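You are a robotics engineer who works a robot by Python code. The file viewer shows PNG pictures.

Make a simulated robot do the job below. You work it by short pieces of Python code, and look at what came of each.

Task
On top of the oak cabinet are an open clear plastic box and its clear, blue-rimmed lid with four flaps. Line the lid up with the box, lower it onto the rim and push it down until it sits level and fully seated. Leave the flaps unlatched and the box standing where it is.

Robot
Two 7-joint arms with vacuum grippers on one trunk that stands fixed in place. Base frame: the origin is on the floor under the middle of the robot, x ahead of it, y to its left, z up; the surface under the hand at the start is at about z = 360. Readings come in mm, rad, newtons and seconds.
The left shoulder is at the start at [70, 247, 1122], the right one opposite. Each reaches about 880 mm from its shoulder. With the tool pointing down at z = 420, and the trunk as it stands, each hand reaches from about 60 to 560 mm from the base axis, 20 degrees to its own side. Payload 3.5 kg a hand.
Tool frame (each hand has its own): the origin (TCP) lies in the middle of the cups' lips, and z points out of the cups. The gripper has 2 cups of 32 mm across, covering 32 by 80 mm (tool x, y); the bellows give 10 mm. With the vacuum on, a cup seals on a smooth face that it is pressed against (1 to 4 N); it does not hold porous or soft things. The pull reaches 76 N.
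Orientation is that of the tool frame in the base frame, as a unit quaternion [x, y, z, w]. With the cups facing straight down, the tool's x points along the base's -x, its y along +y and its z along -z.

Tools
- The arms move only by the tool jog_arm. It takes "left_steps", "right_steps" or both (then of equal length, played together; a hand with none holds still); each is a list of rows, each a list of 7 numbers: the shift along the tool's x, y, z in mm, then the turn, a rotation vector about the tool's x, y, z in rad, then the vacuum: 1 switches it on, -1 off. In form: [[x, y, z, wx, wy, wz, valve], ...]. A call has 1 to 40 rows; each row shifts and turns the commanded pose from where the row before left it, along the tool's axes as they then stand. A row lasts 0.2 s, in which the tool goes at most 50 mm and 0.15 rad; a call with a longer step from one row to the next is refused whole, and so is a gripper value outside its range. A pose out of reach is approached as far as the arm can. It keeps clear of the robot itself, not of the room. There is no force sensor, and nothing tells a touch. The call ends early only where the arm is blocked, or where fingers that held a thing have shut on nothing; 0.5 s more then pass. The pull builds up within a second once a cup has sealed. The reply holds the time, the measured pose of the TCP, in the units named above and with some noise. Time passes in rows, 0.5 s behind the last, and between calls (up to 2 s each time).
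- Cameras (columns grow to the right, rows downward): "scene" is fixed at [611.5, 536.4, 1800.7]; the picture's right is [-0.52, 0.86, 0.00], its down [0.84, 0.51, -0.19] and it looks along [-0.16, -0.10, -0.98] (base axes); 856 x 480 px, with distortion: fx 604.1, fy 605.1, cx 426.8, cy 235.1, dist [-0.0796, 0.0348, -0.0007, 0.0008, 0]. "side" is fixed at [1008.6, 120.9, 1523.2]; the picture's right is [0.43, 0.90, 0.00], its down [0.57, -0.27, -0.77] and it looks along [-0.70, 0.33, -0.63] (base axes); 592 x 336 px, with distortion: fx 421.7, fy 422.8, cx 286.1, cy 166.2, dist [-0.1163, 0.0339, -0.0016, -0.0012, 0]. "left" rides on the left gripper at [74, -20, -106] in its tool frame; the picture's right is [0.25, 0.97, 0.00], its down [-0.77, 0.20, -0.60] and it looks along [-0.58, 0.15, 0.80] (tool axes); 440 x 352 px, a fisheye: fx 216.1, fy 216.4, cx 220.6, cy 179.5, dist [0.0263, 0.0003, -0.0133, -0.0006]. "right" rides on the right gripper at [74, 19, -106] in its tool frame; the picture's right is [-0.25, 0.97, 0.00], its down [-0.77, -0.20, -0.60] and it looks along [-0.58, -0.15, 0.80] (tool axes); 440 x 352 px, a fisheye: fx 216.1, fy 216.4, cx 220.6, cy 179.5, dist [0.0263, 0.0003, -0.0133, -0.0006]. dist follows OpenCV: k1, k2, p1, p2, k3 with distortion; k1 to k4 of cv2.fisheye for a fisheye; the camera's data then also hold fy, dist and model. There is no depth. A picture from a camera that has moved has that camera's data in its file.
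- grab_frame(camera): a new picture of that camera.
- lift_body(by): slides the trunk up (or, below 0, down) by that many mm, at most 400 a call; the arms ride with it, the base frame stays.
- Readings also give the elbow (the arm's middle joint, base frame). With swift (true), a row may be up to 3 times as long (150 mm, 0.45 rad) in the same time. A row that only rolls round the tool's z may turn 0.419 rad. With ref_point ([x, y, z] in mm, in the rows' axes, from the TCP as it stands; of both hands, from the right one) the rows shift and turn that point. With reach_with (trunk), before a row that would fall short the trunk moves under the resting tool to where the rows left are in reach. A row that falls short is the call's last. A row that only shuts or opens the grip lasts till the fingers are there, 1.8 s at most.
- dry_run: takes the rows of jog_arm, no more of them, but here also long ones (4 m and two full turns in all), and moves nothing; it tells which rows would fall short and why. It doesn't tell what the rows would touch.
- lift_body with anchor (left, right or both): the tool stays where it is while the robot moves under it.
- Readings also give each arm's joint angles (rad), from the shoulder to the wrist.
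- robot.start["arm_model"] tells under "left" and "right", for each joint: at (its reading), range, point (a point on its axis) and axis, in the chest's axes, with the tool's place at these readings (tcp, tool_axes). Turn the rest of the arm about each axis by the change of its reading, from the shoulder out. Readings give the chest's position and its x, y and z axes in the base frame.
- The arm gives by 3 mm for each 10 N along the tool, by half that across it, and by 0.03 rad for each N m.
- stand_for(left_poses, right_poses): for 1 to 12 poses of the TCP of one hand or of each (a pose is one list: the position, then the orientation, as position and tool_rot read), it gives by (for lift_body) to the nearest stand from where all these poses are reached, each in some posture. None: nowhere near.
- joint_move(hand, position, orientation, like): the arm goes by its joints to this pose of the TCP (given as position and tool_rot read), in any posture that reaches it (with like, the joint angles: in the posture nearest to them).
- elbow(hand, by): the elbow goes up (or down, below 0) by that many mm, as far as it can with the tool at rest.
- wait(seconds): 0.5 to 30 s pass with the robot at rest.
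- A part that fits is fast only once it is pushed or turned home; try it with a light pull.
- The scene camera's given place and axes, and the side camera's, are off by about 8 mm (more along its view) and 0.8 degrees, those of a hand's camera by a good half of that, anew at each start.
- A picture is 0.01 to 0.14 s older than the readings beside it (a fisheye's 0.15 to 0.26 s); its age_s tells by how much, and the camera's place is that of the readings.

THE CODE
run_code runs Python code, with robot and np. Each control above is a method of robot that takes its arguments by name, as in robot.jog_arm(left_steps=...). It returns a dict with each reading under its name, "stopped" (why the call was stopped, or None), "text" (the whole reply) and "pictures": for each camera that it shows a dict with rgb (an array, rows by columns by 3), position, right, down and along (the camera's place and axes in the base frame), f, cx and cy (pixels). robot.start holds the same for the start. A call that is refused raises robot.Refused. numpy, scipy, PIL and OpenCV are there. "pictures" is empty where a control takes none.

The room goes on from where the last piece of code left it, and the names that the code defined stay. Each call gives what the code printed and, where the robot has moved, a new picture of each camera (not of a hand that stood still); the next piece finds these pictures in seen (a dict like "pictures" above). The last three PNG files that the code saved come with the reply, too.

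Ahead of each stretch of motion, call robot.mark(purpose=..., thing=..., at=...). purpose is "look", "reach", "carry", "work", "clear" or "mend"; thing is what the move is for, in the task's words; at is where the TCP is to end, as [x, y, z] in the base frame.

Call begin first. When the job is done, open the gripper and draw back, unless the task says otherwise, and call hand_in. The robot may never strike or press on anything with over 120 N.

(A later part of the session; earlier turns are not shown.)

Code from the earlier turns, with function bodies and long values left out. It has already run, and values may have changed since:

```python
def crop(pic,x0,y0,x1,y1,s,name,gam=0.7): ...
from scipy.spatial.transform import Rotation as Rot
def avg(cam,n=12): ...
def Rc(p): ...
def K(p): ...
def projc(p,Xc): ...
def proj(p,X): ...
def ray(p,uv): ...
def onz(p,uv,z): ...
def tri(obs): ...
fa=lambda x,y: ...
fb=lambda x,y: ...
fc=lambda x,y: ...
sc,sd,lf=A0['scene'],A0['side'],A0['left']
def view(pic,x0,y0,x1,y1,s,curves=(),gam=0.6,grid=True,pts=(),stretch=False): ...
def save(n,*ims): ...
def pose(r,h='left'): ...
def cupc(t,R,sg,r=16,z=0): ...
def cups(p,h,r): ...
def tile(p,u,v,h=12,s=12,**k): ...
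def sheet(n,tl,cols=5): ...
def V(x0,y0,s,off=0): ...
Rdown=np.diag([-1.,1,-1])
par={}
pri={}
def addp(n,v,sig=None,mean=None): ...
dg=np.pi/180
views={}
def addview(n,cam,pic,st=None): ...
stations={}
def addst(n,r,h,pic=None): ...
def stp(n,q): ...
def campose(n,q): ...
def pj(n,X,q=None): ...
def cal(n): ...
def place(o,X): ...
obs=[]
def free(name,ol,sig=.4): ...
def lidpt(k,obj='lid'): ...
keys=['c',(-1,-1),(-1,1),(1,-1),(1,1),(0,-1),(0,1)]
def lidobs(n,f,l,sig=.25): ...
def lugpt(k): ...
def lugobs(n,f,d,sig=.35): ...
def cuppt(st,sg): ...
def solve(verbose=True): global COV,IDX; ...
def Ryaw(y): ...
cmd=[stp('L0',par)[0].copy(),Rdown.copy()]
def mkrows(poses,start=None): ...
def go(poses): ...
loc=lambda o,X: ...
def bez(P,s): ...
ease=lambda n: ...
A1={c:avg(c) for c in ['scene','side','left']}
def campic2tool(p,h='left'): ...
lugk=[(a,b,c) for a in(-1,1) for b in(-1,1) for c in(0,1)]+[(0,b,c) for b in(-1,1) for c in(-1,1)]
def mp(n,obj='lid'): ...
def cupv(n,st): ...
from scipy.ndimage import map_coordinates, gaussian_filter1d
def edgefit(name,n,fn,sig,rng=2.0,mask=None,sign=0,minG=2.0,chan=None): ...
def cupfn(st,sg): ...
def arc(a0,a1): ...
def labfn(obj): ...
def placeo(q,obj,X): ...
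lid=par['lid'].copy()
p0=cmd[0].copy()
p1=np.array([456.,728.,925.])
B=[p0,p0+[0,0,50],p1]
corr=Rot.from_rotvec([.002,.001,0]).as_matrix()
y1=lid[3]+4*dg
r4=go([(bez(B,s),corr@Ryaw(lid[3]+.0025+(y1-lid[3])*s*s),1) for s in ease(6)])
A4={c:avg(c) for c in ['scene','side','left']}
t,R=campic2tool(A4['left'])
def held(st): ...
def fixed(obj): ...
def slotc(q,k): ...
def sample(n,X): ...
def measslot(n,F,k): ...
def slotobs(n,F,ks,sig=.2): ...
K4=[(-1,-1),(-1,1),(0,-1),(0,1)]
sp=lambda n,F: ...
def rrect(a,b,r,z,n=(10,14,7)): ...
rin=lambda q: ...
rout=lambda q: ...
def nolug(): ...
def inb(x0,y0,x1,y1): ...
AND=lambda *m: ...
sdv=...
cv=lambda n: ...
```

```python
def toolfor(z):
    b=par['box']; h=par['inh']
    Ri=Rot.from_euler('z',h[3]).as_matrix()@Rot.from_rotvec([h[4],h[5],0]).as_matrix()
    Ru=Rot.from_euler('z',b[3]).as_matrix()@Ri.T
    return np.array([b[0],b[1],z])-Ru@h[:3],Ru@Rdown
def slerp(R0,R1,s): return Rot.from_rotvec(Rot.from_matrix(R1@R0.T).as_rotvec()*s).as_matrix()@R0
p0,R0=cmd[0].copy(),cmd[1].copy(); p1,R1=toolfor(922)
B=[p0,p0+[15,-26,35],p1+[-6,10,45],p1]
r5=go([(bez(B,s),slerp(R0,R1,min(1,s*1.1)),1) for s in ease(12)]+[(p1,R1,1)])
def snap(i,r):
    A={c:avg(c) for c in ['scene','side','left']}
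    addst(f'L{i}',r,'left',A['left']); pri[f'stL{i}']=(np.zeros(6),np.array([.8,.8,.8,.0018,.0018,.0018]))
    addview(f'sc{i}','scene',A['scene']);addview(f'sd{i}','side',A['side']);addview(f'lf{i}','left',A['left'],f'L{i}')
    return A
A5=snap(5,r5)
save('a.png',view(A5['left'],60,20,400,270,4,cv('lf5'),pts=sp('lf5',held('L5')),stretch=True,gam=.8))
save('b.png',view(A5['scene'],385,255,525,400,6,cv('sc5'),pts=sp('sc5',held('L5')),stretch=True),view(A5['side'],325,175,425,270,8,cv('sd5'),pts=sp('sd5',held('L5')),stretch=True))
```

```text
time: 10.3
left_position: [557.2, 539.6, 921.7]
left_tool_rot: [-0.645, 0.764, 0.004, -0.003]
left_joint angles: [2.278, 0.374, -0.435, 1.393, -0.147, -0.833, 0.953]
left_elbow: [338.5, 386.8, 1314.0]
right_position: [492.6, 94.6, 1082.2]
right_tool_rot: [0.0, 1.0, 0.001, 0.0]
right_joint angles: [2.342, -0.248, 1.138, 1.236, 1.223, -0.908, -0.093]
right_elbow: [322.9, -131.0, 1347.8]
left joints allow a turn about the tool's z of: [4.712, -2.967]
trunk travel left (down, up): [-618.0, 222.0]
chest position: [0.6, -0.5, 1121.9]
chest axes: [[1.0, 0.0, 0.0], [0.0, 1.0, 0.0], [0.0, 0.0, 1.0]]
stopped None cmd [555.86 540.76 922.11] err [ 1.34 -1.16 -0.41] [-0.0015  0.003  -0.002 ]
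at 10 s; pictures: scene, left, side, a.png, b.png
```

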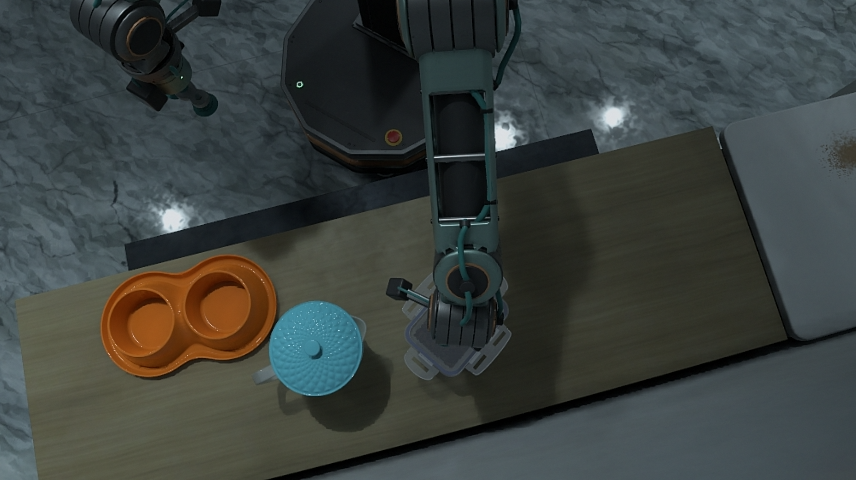

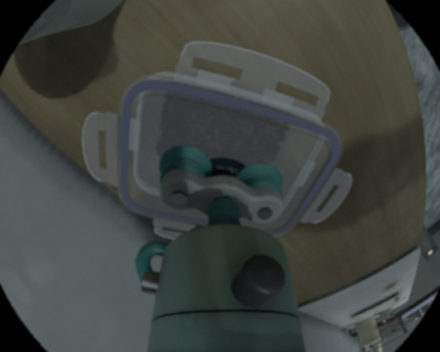

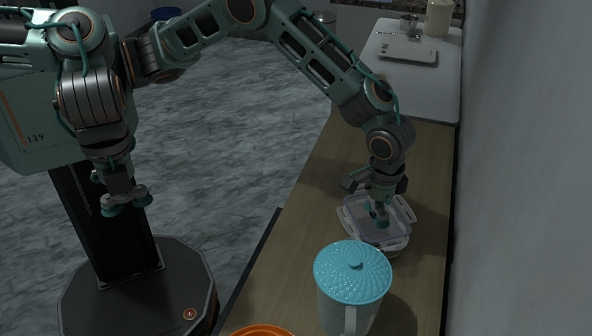

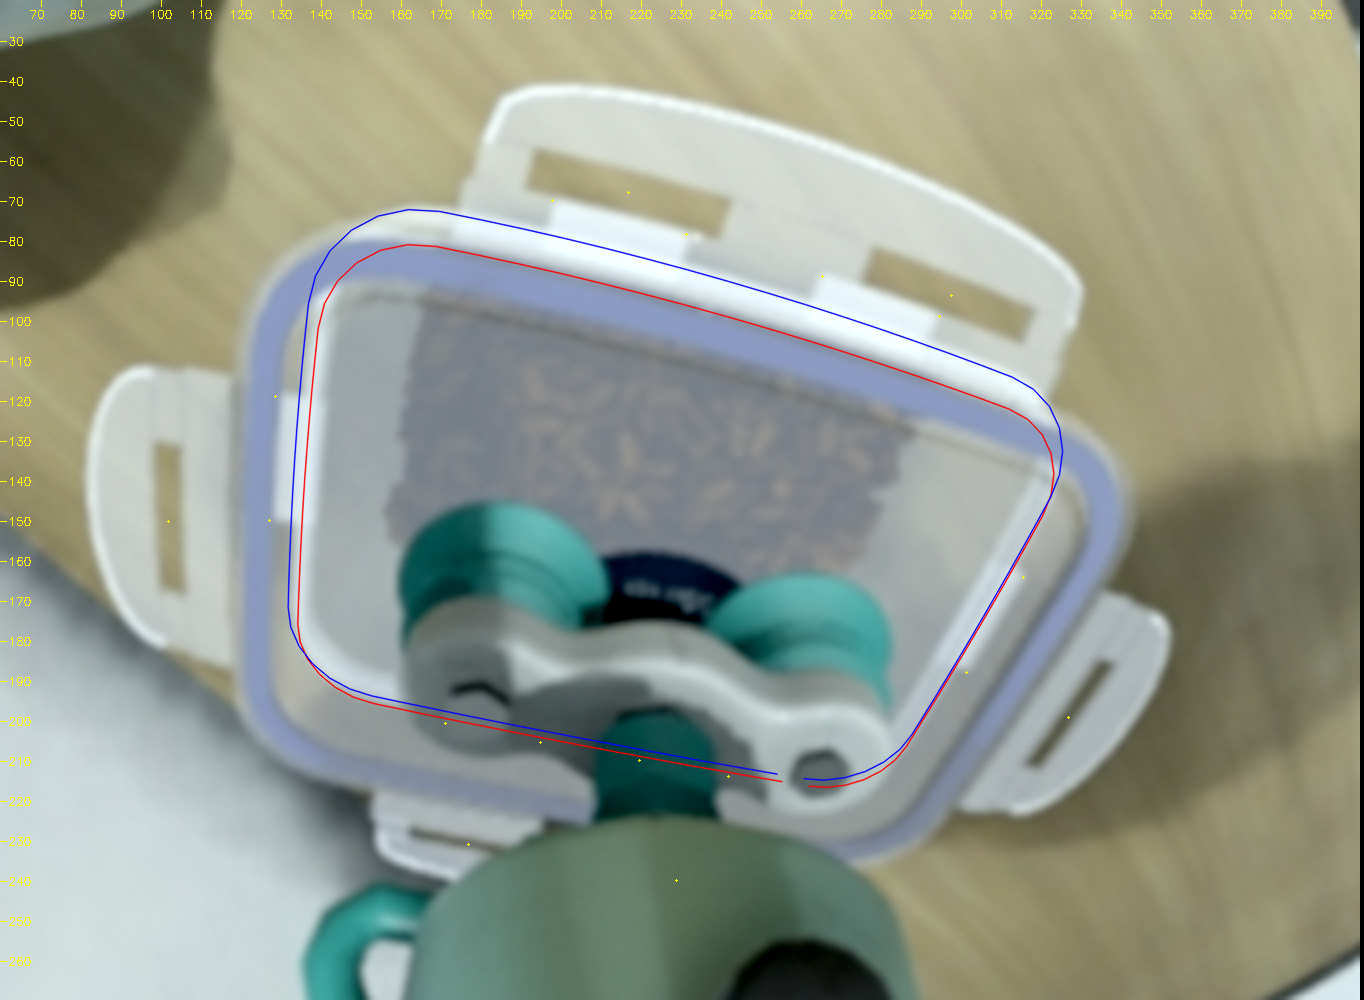

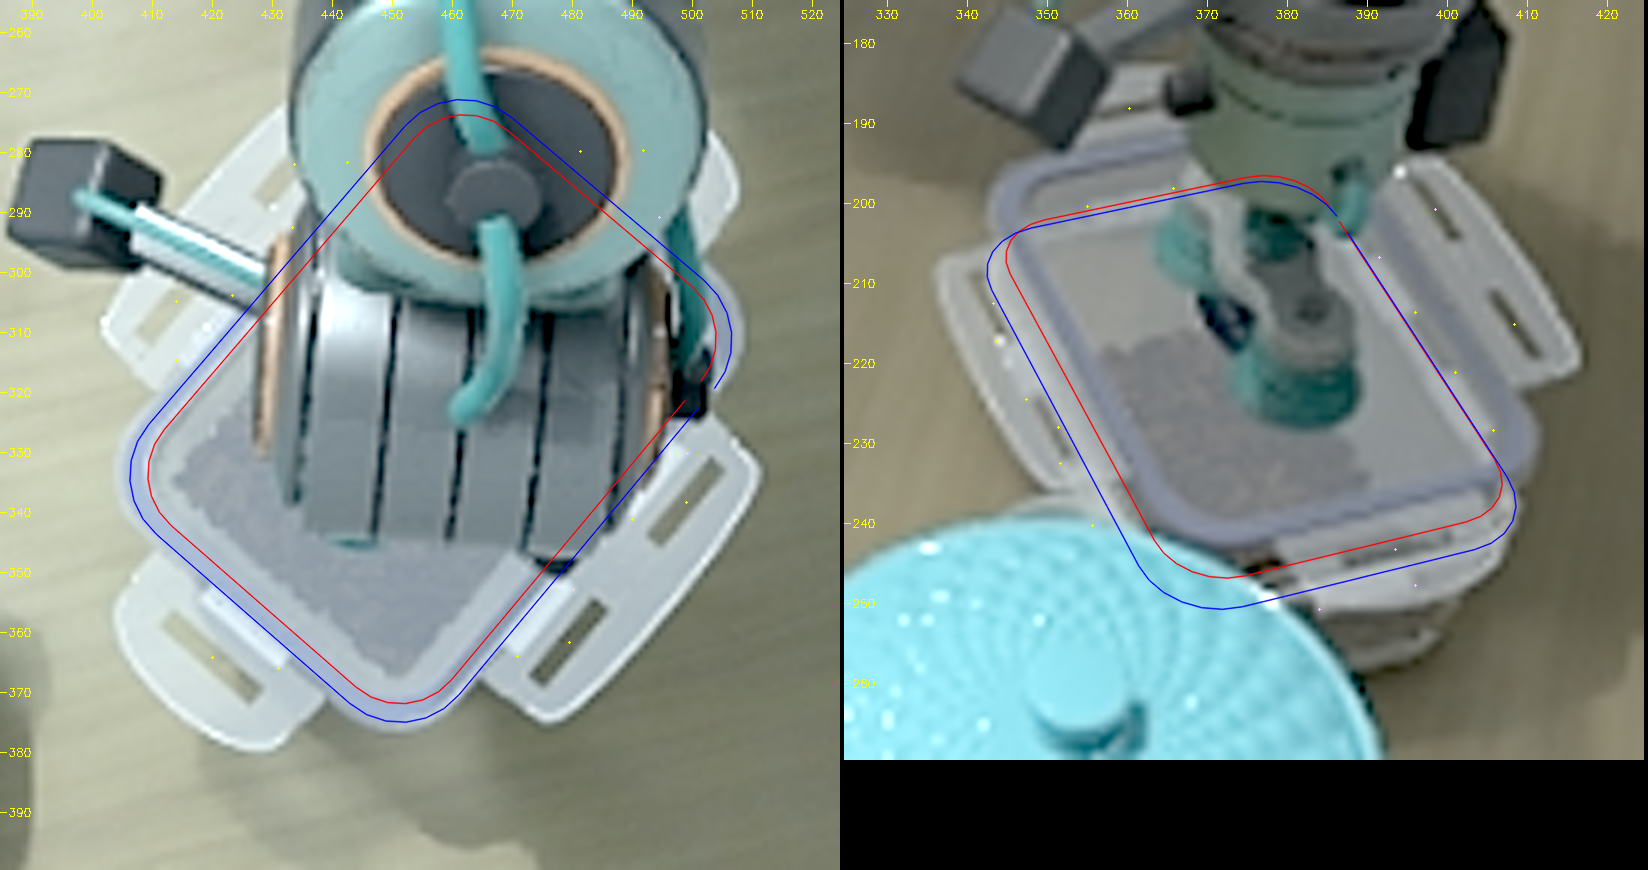

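```python
slotobs('sc5',held('L5'),[(0,-1),(1,-1),(1,1)],.12)
slotobs('sd5',held('L5'),[(1,-1),(1,1)],.25)
slotobs('lf5',held('L5'),[(0,-1),(0,1),(-1,1)],.25)
lugobs('lf5',V(60,20,4),{(-1,-1,1):(553,199),(-1,-1,0):(690,233),(-1,1,0):(821,274),(-1,1,1):(941,314),(0,-1,-1):(281,393),(0,-1,1):(274,521)},.6)
sdv=solve(False)
def rel(st,q=None):
    q=par if q is None else q
    X=loc(q['box'],held(st)(q,np.array([[0,0,0],[1,0,0],[0,1,0],[0,0,1.]])))
    return np.r_[X[0],Rot.from_matrix((X[1:]-X[0]).T).as_rotvec()/dg]
def relsd(st):
    x=np.concatenate([par[n] for n in IDX]); Z=np.random.multivariate_normal(x,(COV+COV.T)/2,200,check_valid='ignore')
    return np.std([rel(st,{n:z[i] for n,i in IDX.items()}) for z in Z],0)
print(rel('L5').round(2),relsd('L5').round(2))
for k in ['box','inh','stL5']: print(k,par[k].round(4),sdv[k].round(4))
print(stp('L5',par)[0],cmd[0],pose(r5)[0],campic2tool(A5['left'])[0])
for n,f,uv,s,nm in obs:
    if n.endswith('5'): print(n,nm,(pj(n,f(par))[0]-uv).round(2))
save('a.png',view(A5['left'],110,55,350,215,6,pts=sp('lf5',held('L5')),stretch=True,gam=1.5))
```

```text
sc5 (0, -1) [-0.12  0.03] [np.float64(5.35), np.float64(29.1)]
sc5 (1, -1) [-0.15 -0.15] [np.float64(5.2), np.float64(24.65)]
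sc5 (1, 1) [-0.1 -0.2] [np.float64(5.15), np.float64(24.8)]
sd5 (1, -1) [0.05 0.08] [np.float64(3.85), np.float64(25.35)]
sd5 (1, 1) [-0.05  1.83] [np.float64(3.7), np.float64(28.0)]
lf5 (0, -1) [-0.07  0.1 ] [np.float64(5.0), np.float64(27.8)]
lf5 (0, 1) [-0.17 -0.25] [np.float64(4.05), np.float64(27.75)]
lf5 (-1, 1) [0.03 0.05] [np.float64(5.45), np.float64(25.1)]
[-1.27 -1.18 22.97  0.09  0.12 -0.13] [0.12 0.12 0.51 0.17 0.2  0.09]
box [554.6282 541.4744 899.649    1.3962] [0.3992 0.3601 0.7221 0.0017]
inh [ 0.4896  1.2872 -0.1352 -0.0083 -0.0079  0.0027] [0.1919 0.1169 0.5798 0.0018 0.0019 0.0033]
stL5 [ 0.1234 -0.1014  0.6207  0.0001 -0.0005 -0.    ] [0.3968 0.3812 0.519  0.0018 0.0018 0.0013]
[556.75462934 539.3204057  922.74446595] [555.86232111 540.757936   922.10823339] [557.2 539.6 921.7] [556.33290647 539.49801129 922.71123419]
sc5 lid(0, -1) [-0.08  0.08]
sc5 lid(1, -1) [0.02 0.02]
sc5 lid(1, 1) [ 0.03 -0.04]
sd5 lid(1, -1) [-0.   -0.17]
sd5 lid(1, 1) [0.42 0.39]
lf5 lid(0, -1) [-0.05  0.06]
lf5 lid(0, 1) [0.11 0.15]
lf5 lid(-1, 1) [-0.03 -0.08]
lf5 lug(-1, -1, 1) [0.13 0.14]
lf5 lug(-1, -1, 0) [-0.53  0.19]
lf5 lug(-1, 1, 0) [0.28 0.1 ]
lf5 lug(-1, 1, 1) [-0.49  0.3 ]
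lf5 lug(0, -1, -1) [-0.63  0.34]
lf5 lug(0, -1, 1) [-0.5  -0.61]
at 10 s; pictures: a.png
```

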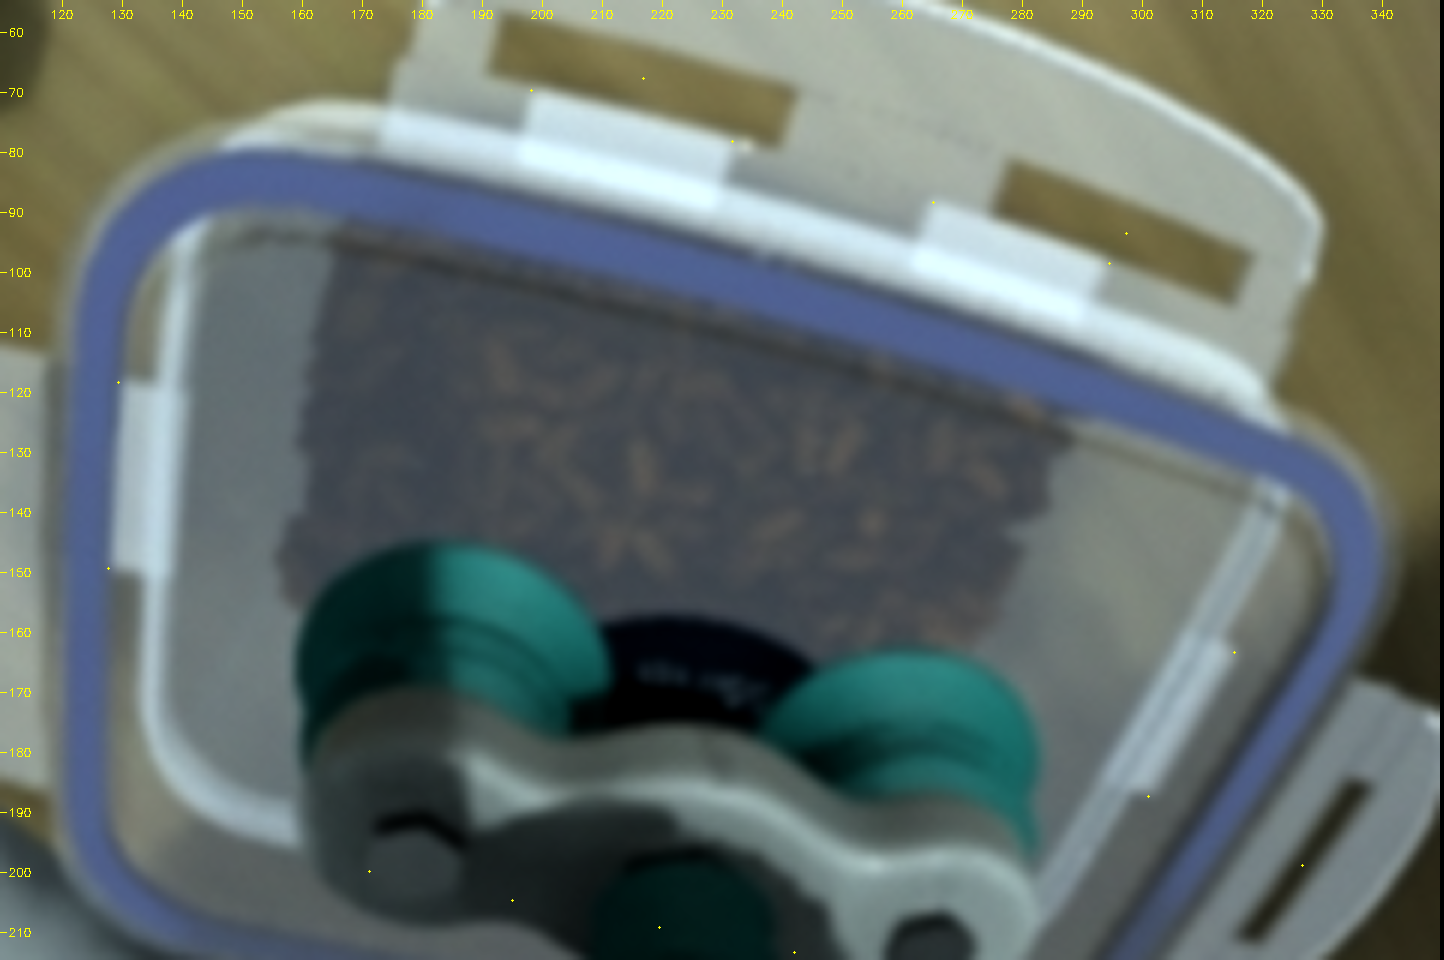

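```python
obs[:]=[o for o in obs if not(o[0]=='sd5' and o[4]=='lid(1, 1)')]
Rb=Rot.from_euler('z',par['box'][3]).as_matrix()
e5=rel('L5'); p0,R0=cmd[0].copy(),cmd[1].copy()
d=Rb@np.array([-e5[0],-e5[1],-11.]); R1=Rot.from_rotvec(-Rb@e5[3:]*dg).as_matrix()@R0
r6=go([(p0+d*[min(1,1.6*s),min(1,1.6*s),s],slerp(R0,R1,s),1) for s in ease(4)])
A6=snap(6,r6)
def meas(i):
    st=f'L{i}'
    slotobs(f'sc{i}',held(st),[(0,-1),(1,-1),(1,1)],.12); solve(False)
    slotobs(f'sc{i}',held(st),[(0,-1),(1,-1),(1,1)],.12)
    slotobs(f'sd{i}',held(st),[(1,-1)],.25)
    slotobs(f'lf{i}',held(st),[(0,-1),(0,1)],.25)
    solve(False); print('rel',rel(st).round(2),relsd(st).round(2))
def show(i):
    F=held(f'L{i}'); g=lambda n:views[n]['pic']
    save('a.png',view(g(f'lf{i}'),70,30,365,250,5,pts=sp(f'lf{i}',F),stretch=True,gam=1.3))
    save('b.png',view(g(f'sc{i}'),385,255,525,400,6,cv(f'sc{i}'),pts=sp(f'sc{i}',F),stretch=True),view(g(f'sd{i}'),325,175,425,270,8,pts=sp(f'sd{i}',F),stretch=True))
meas(6); show(6)
```

```text
time: 11.4
left_position: [554.3, 540.7, 911.1]
left_tool_rot: [-0.649, 0.761, 0.002, 0.0]
left_joint angles: [2.264, 0.38, -0.433, 1.407, -0.143, -0.796, 0.955]
left_elbow: [338.3, 392.6, 1310.1]
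right_position: [492.6, 94.5, 1082.2]
right_tool_rot: [0.0, 1.0, 0.001, 0.0]
right_joint angles: [2.342, -0.248, 1.138, 1.236, 1.223, -0.908, -0.093]
right_elbow: [322.9, -131.0, 1347.8]
left joints allow a turn about the tool's z of: [4.712, -2.967]
trunk travel left (down, up): [-618.0, 222.0]
chest position: [0.6, -0.6, 1121.9]
chest axes: [[1.0, 0.0, 0.0], [0.0, 1.0, 0.0002], [0.0, -0.0002, 1.0]]
stopped None cmd [554.92 542.21 911.11] err [-0.62 -1.51 -0.01] [-0.0023 -0.0023  0.0057]
sc6 (0, -1) [0.5  0.25] [np.float64(5.75), np.float64(28.8)]
sc6 (1, -1) [ 0.65 -0.1 ] [np.float64(5.1), np.float64(24.85)]
sc6 (1, 1) [ 0.68 -0.15] [np.float64(5.1), np.float64(24.8)]
sc6 (0, -1) [-0.02  0.15] [np.float64(5.75), np.float64(28.8)]
sc6 (1, -1) [ 0.08 -0.05] [np.float64(5.1), np.float64(24.85)]
sc6 (1, 1) [ 0.  -0.1] [np.float64(5.1), np.float64(24.8)]
sd6 (1, -1) [ 0.15 -0.1 ] [np.float64(3.9), np.float64(24.45)]
lf6 (0, -1) [-0.1   0.08] [np.float64(5.15), np.float64(28.1)]
lf6 (0, 1) [-0.2  -0.25] [np.float64(3.65), np.float64(27.65)]
rel [-0.07  1.96 11.01 -0.3   0.06  0.35] [0.14 0.15 0.66 0.15 0.22 0.11]
at 11 s; pictures: scene, left, side, a.png, b.png
```

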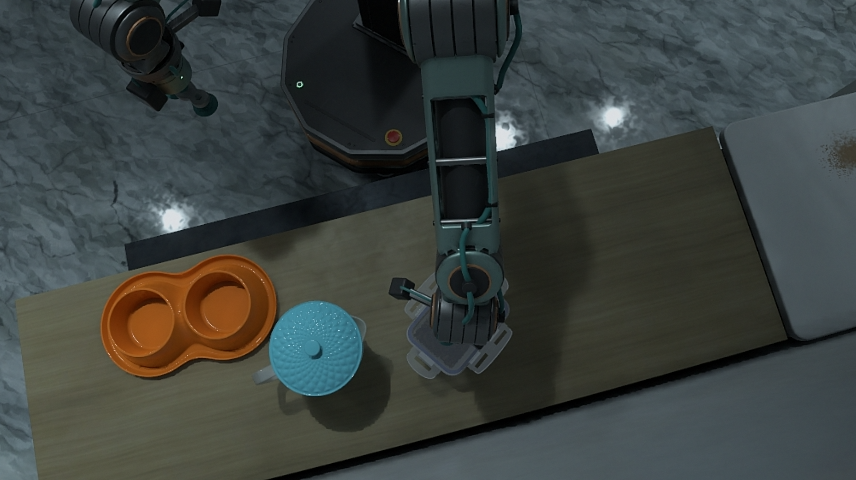

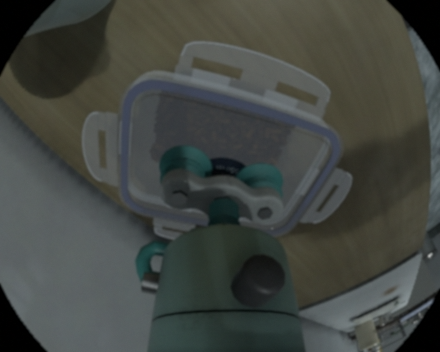

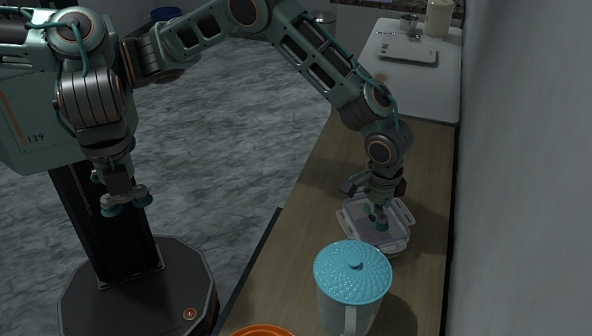

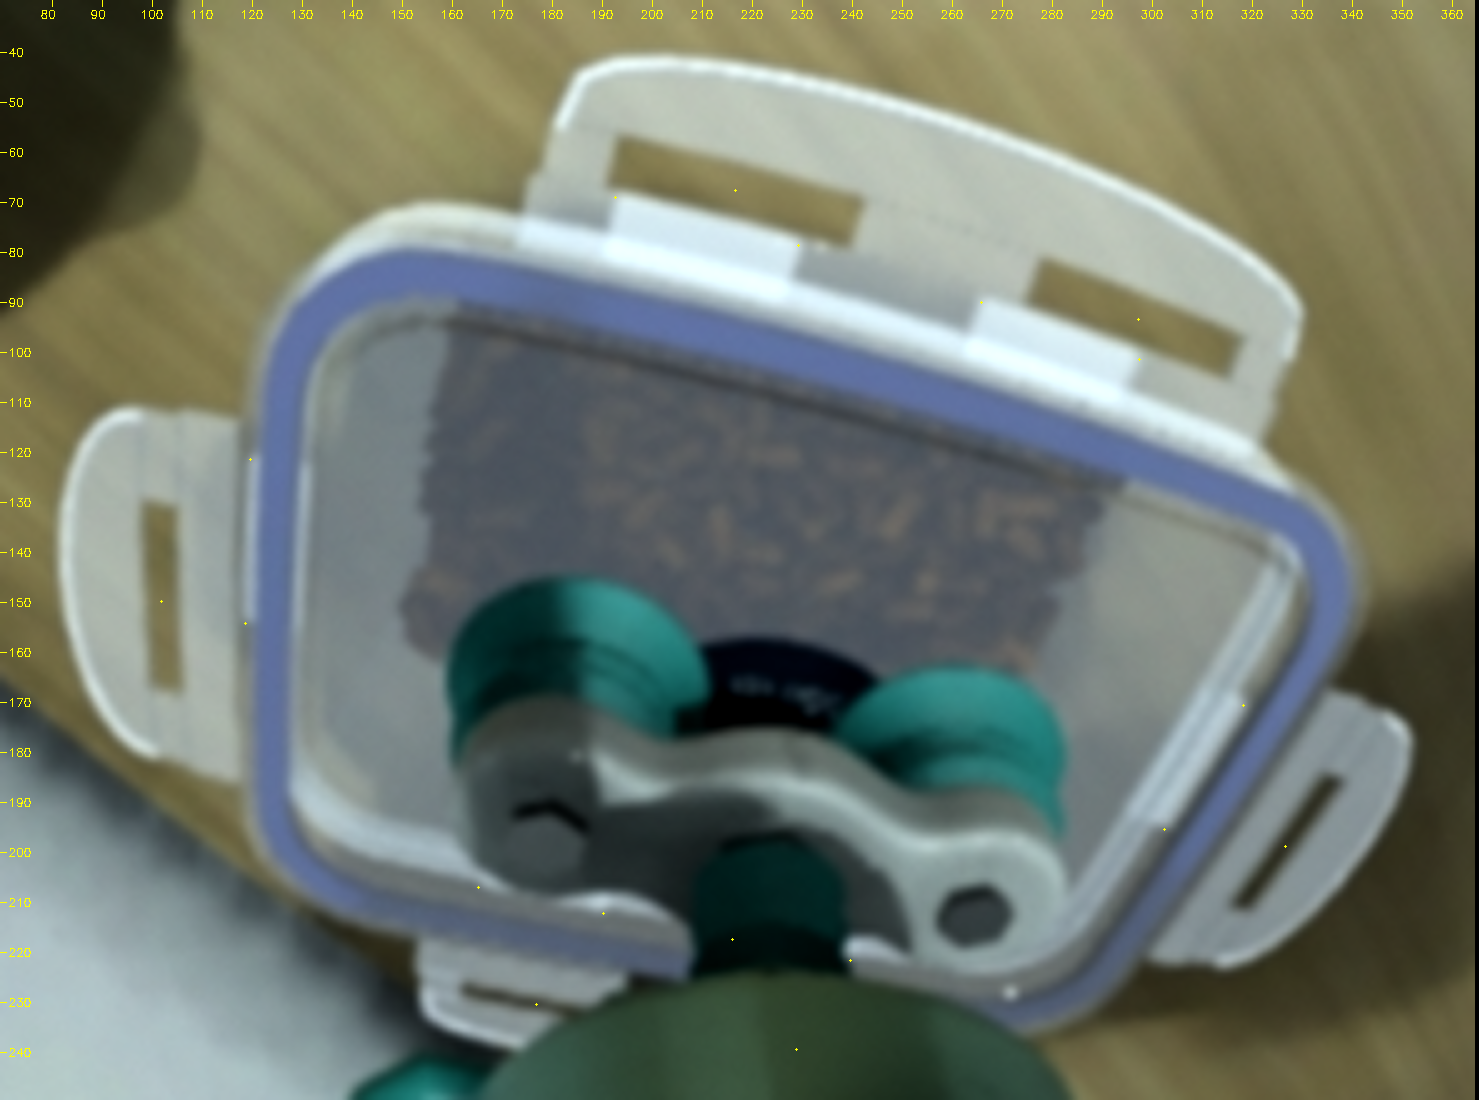

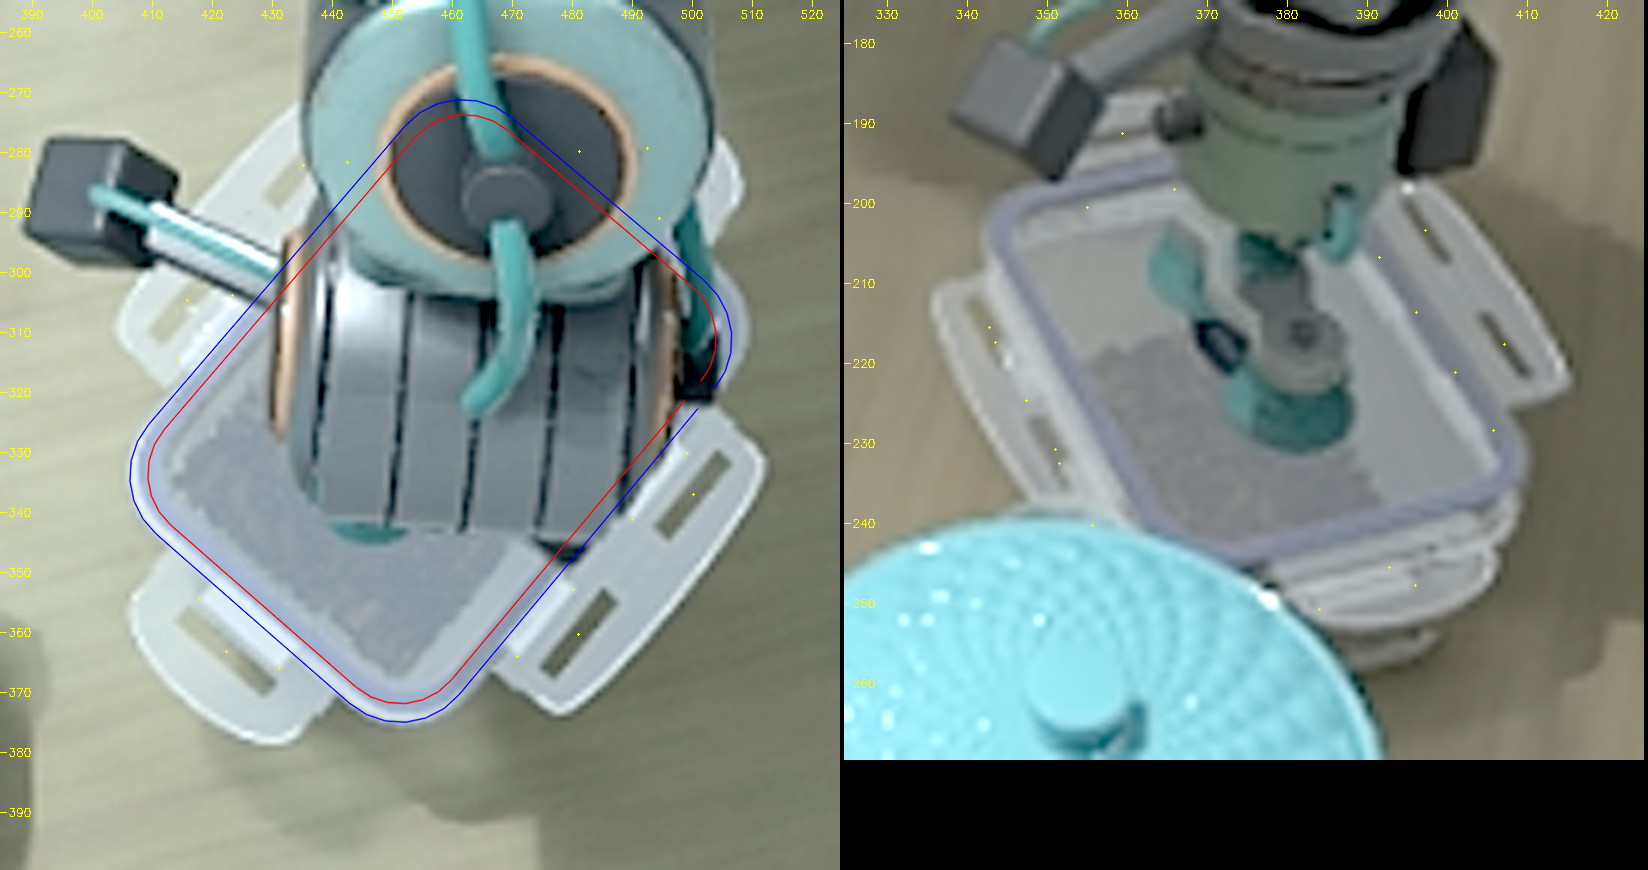

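```python
p0,R0=cmd[0].copy(),cmd[1].copy()
d=Rb@np.array([0,-1.6,-4.]); R1=Rot.from_rotvec(Rb@np.array([.22,-.03,-.26])*dg).as_matrix()@R0
r7=go([(p0+d*[a,a,s],slerp(R0,R1,a),1) for a,s in [(.7,.05),(1,.25),(1,.65),(1,1)]])
A7=snap(7,r7); meas(7); show(7)
```

```text
time: 12.5
left_position: [556.5, 540.7, 907.5]
left_tool_rot: [-0.645, 0.764, 0.005, -0.004]
left_joint angles: [2.246, 0.384, -0.424, 1.388, -0.147, -0.808, 0.951]
left_elbow: [340.0, 392.8, 1302.3]
right_position: [492.7, 94.4, 1082.2]
right_tool_rot: [0.0, 1.0, 0.001, 0.0]
right_joint angles: [2.342, -0.248, 1.138, 1.236, 1.223, -0.908, -0.093]
right_elbow: [322.9, -131.0, 1347.8]
left joints allow a turn about the tool's z of: [4.712, -2.967]
trunk travel left (down, up): [-618.0, 222.0]
chest position: [0.6, -0.7, 1121.9]
chest axes: [[1.0, 0.0, 0.0], [0.0, 1.0, 0.0002], [0.0, -0.0002, 1.0]]
stopped None cmd [556.5  541.94 907.11] err [ 0.   -1.24  0.39] [-0.0041  0.0041  0.0003]
sc7 (0, -1) [ 0.   -0.35] [np.float64(5.6), np.float64(29.1)]
sc7 (1, -1) [-0.07 -0.65] [np.float64(5.1), np.float64(24.6)]
sc7 (1, 1) [ 0.   -0.67] [np.float64(5.0), np.float64(24.6)]
sc7 (0, -1) [0.05 0.1 ] [np.float64(5.65), np.float64(29.1)]
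sc7 (1, -1) [-0.02 -0.05] [np.float64(5.1), np.float64(24.6)]
sc7 (1, 1) [ 0.   -0.07] [np.float64(5.0), np.float64(24.6)]
sd7 (1, -1) [-0.27 -0.57] [np.float64(4.6), np.float64(24.25)]
lf7 (0, -1) [-0.12  0.25] [np.float64(4.65), np.float64(27.9)]
lf7 (0, 1) [-0.22 -0.17] [np.float64(3.85), np.float64(27.75)]
rel [-0.36 -0.99  6.71  0.26  0.22 -0.2 ] [0.12 0.13 0.58 0.14 0.21 0.1 ]
at 13 s; pictures: scene, left, side, a.png, b.png
```

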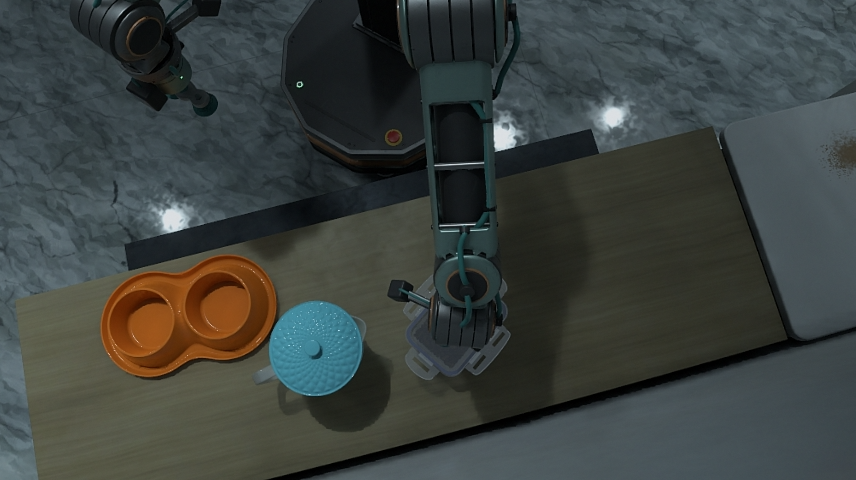

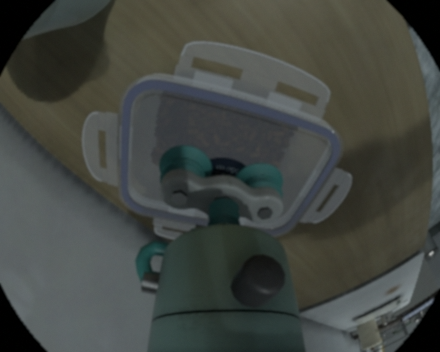

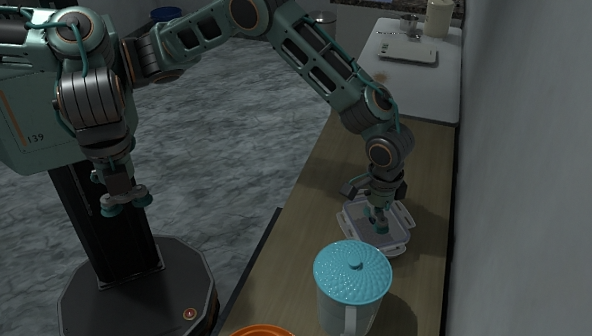

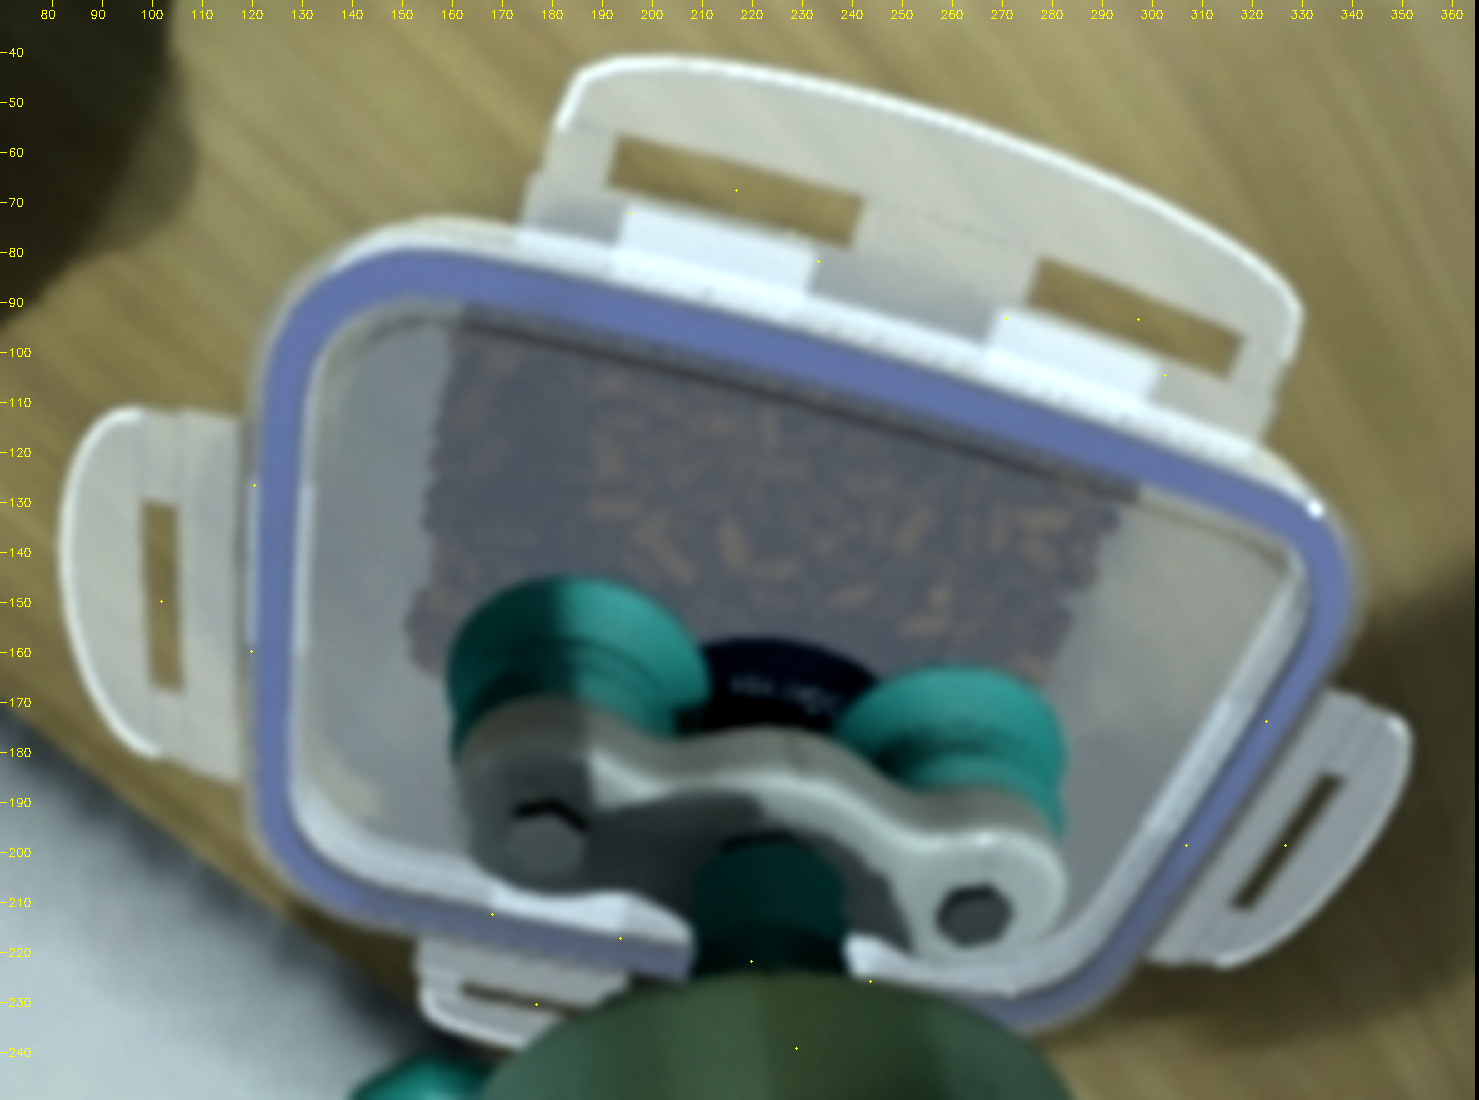

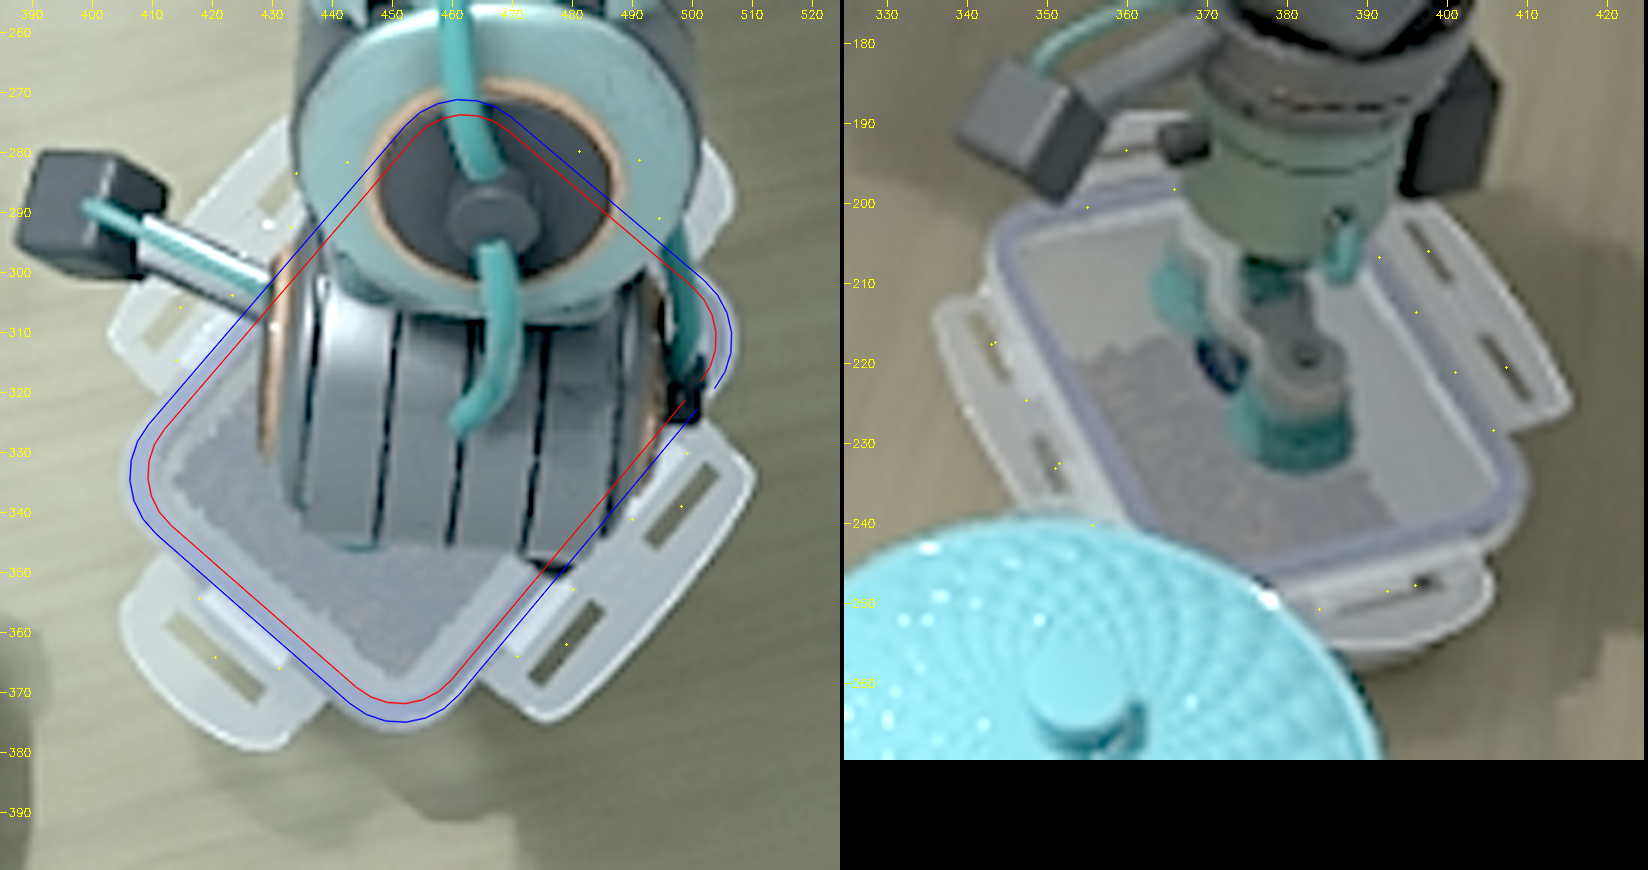

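```python
robot.mark(purpose='work',thing='clear, blue-rimmed lid',at=[555.8,540.9,903.0])
p0,R0=cmd[0].copy(),cmd[1].copy()
d=Rb@np.array([.2,.5,-10.]); R1=Rot.from_rotvec(Rb@np.array([-.1,-.1,.08])*dg).as_matrix()@R0
r8=go([(p0+d*[min(1,3*s),min(1,3*s),s],slerp(R0,R1,min(1,3*s)),1) for s in ease(5)])
A8=snap(8,r8); meas(8); show(8)
```

```text
time: 13.8
left_position: [556.6, 541.8, 902.0]
left_tool_rot: [-0.644, 0.765, 0.003, -0.002]
left_joint angles: [2.238, 0.389, -0.422, 1.384, -0.147, -0.801, 0.948]
left_elbow: [345.6, 396.4, 1303.2]
right_position: [491.7, 93.2, 1082.5]
right_tool_rot: [0.0, 1.0, 0.001, 0.001]
right_joint angles: [2.34, -0.248, 1.138, 1.237, 1.223, -0.906, -0.093]
right_elbow: [322.9, -131.0, 1347.8]
left joints allow a turn about the tool's z of: [4.712, -2.967]
trunk travel left (down, up): [-618.0, 222.0]
chest position: [-0.7, -1.6, 1122.2]
chest axes: [[1.0, 0.0, 0.0012], [0.0, 1.0, 0.0015], [-0.0012, -0.0015, 1.0]]
stopped None cmd [556.04 542.22 897.11] err [ 0.56 -0.42  4.89] [-0.006   0.0004 -0.0039]
sc8 (0, -1) [-0.25  0.65] [np.float64(5.35), np.float64(29.1)]
sc8 (1, -1) [-0.25  0.7 ] [np.float64(5.05), np.float64(24.85)]
sc8 (1, 1) [-0.32  0.7 ] [np.float64(5.15), np.float64(25.0)]
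sc8 (0, -1) [0.03 0.  ] [np.float64(5.35), np.float64(29.1)]
sc8 (1, -1) [0.03 0.  ] [np.float64(5.1), np.float64(24.9)]
sc8 (1, 1) [0. 0.] [np.float64(5.1), np.float64(25.0)]
sd8 (1, -1) [0.03 0.8 ] [np.float64(4.15), np.float64(24.6)]
lf8 (0, -1) [ 0.05 -0.05] [np.float64(4.9), np.float64(27.9)]
lf8 (0, 1) [-0.02  0.13] [np.float64(3.7), np.float64(27.8)]
rel [ 0.05  0.53  3.17 -0.07  0.17 -0.3 ] [0.13 0.14 0.67 0.14 0.22 0.1 ]
at 14 s; pictures: scene, left, side, a.png, b.png
```

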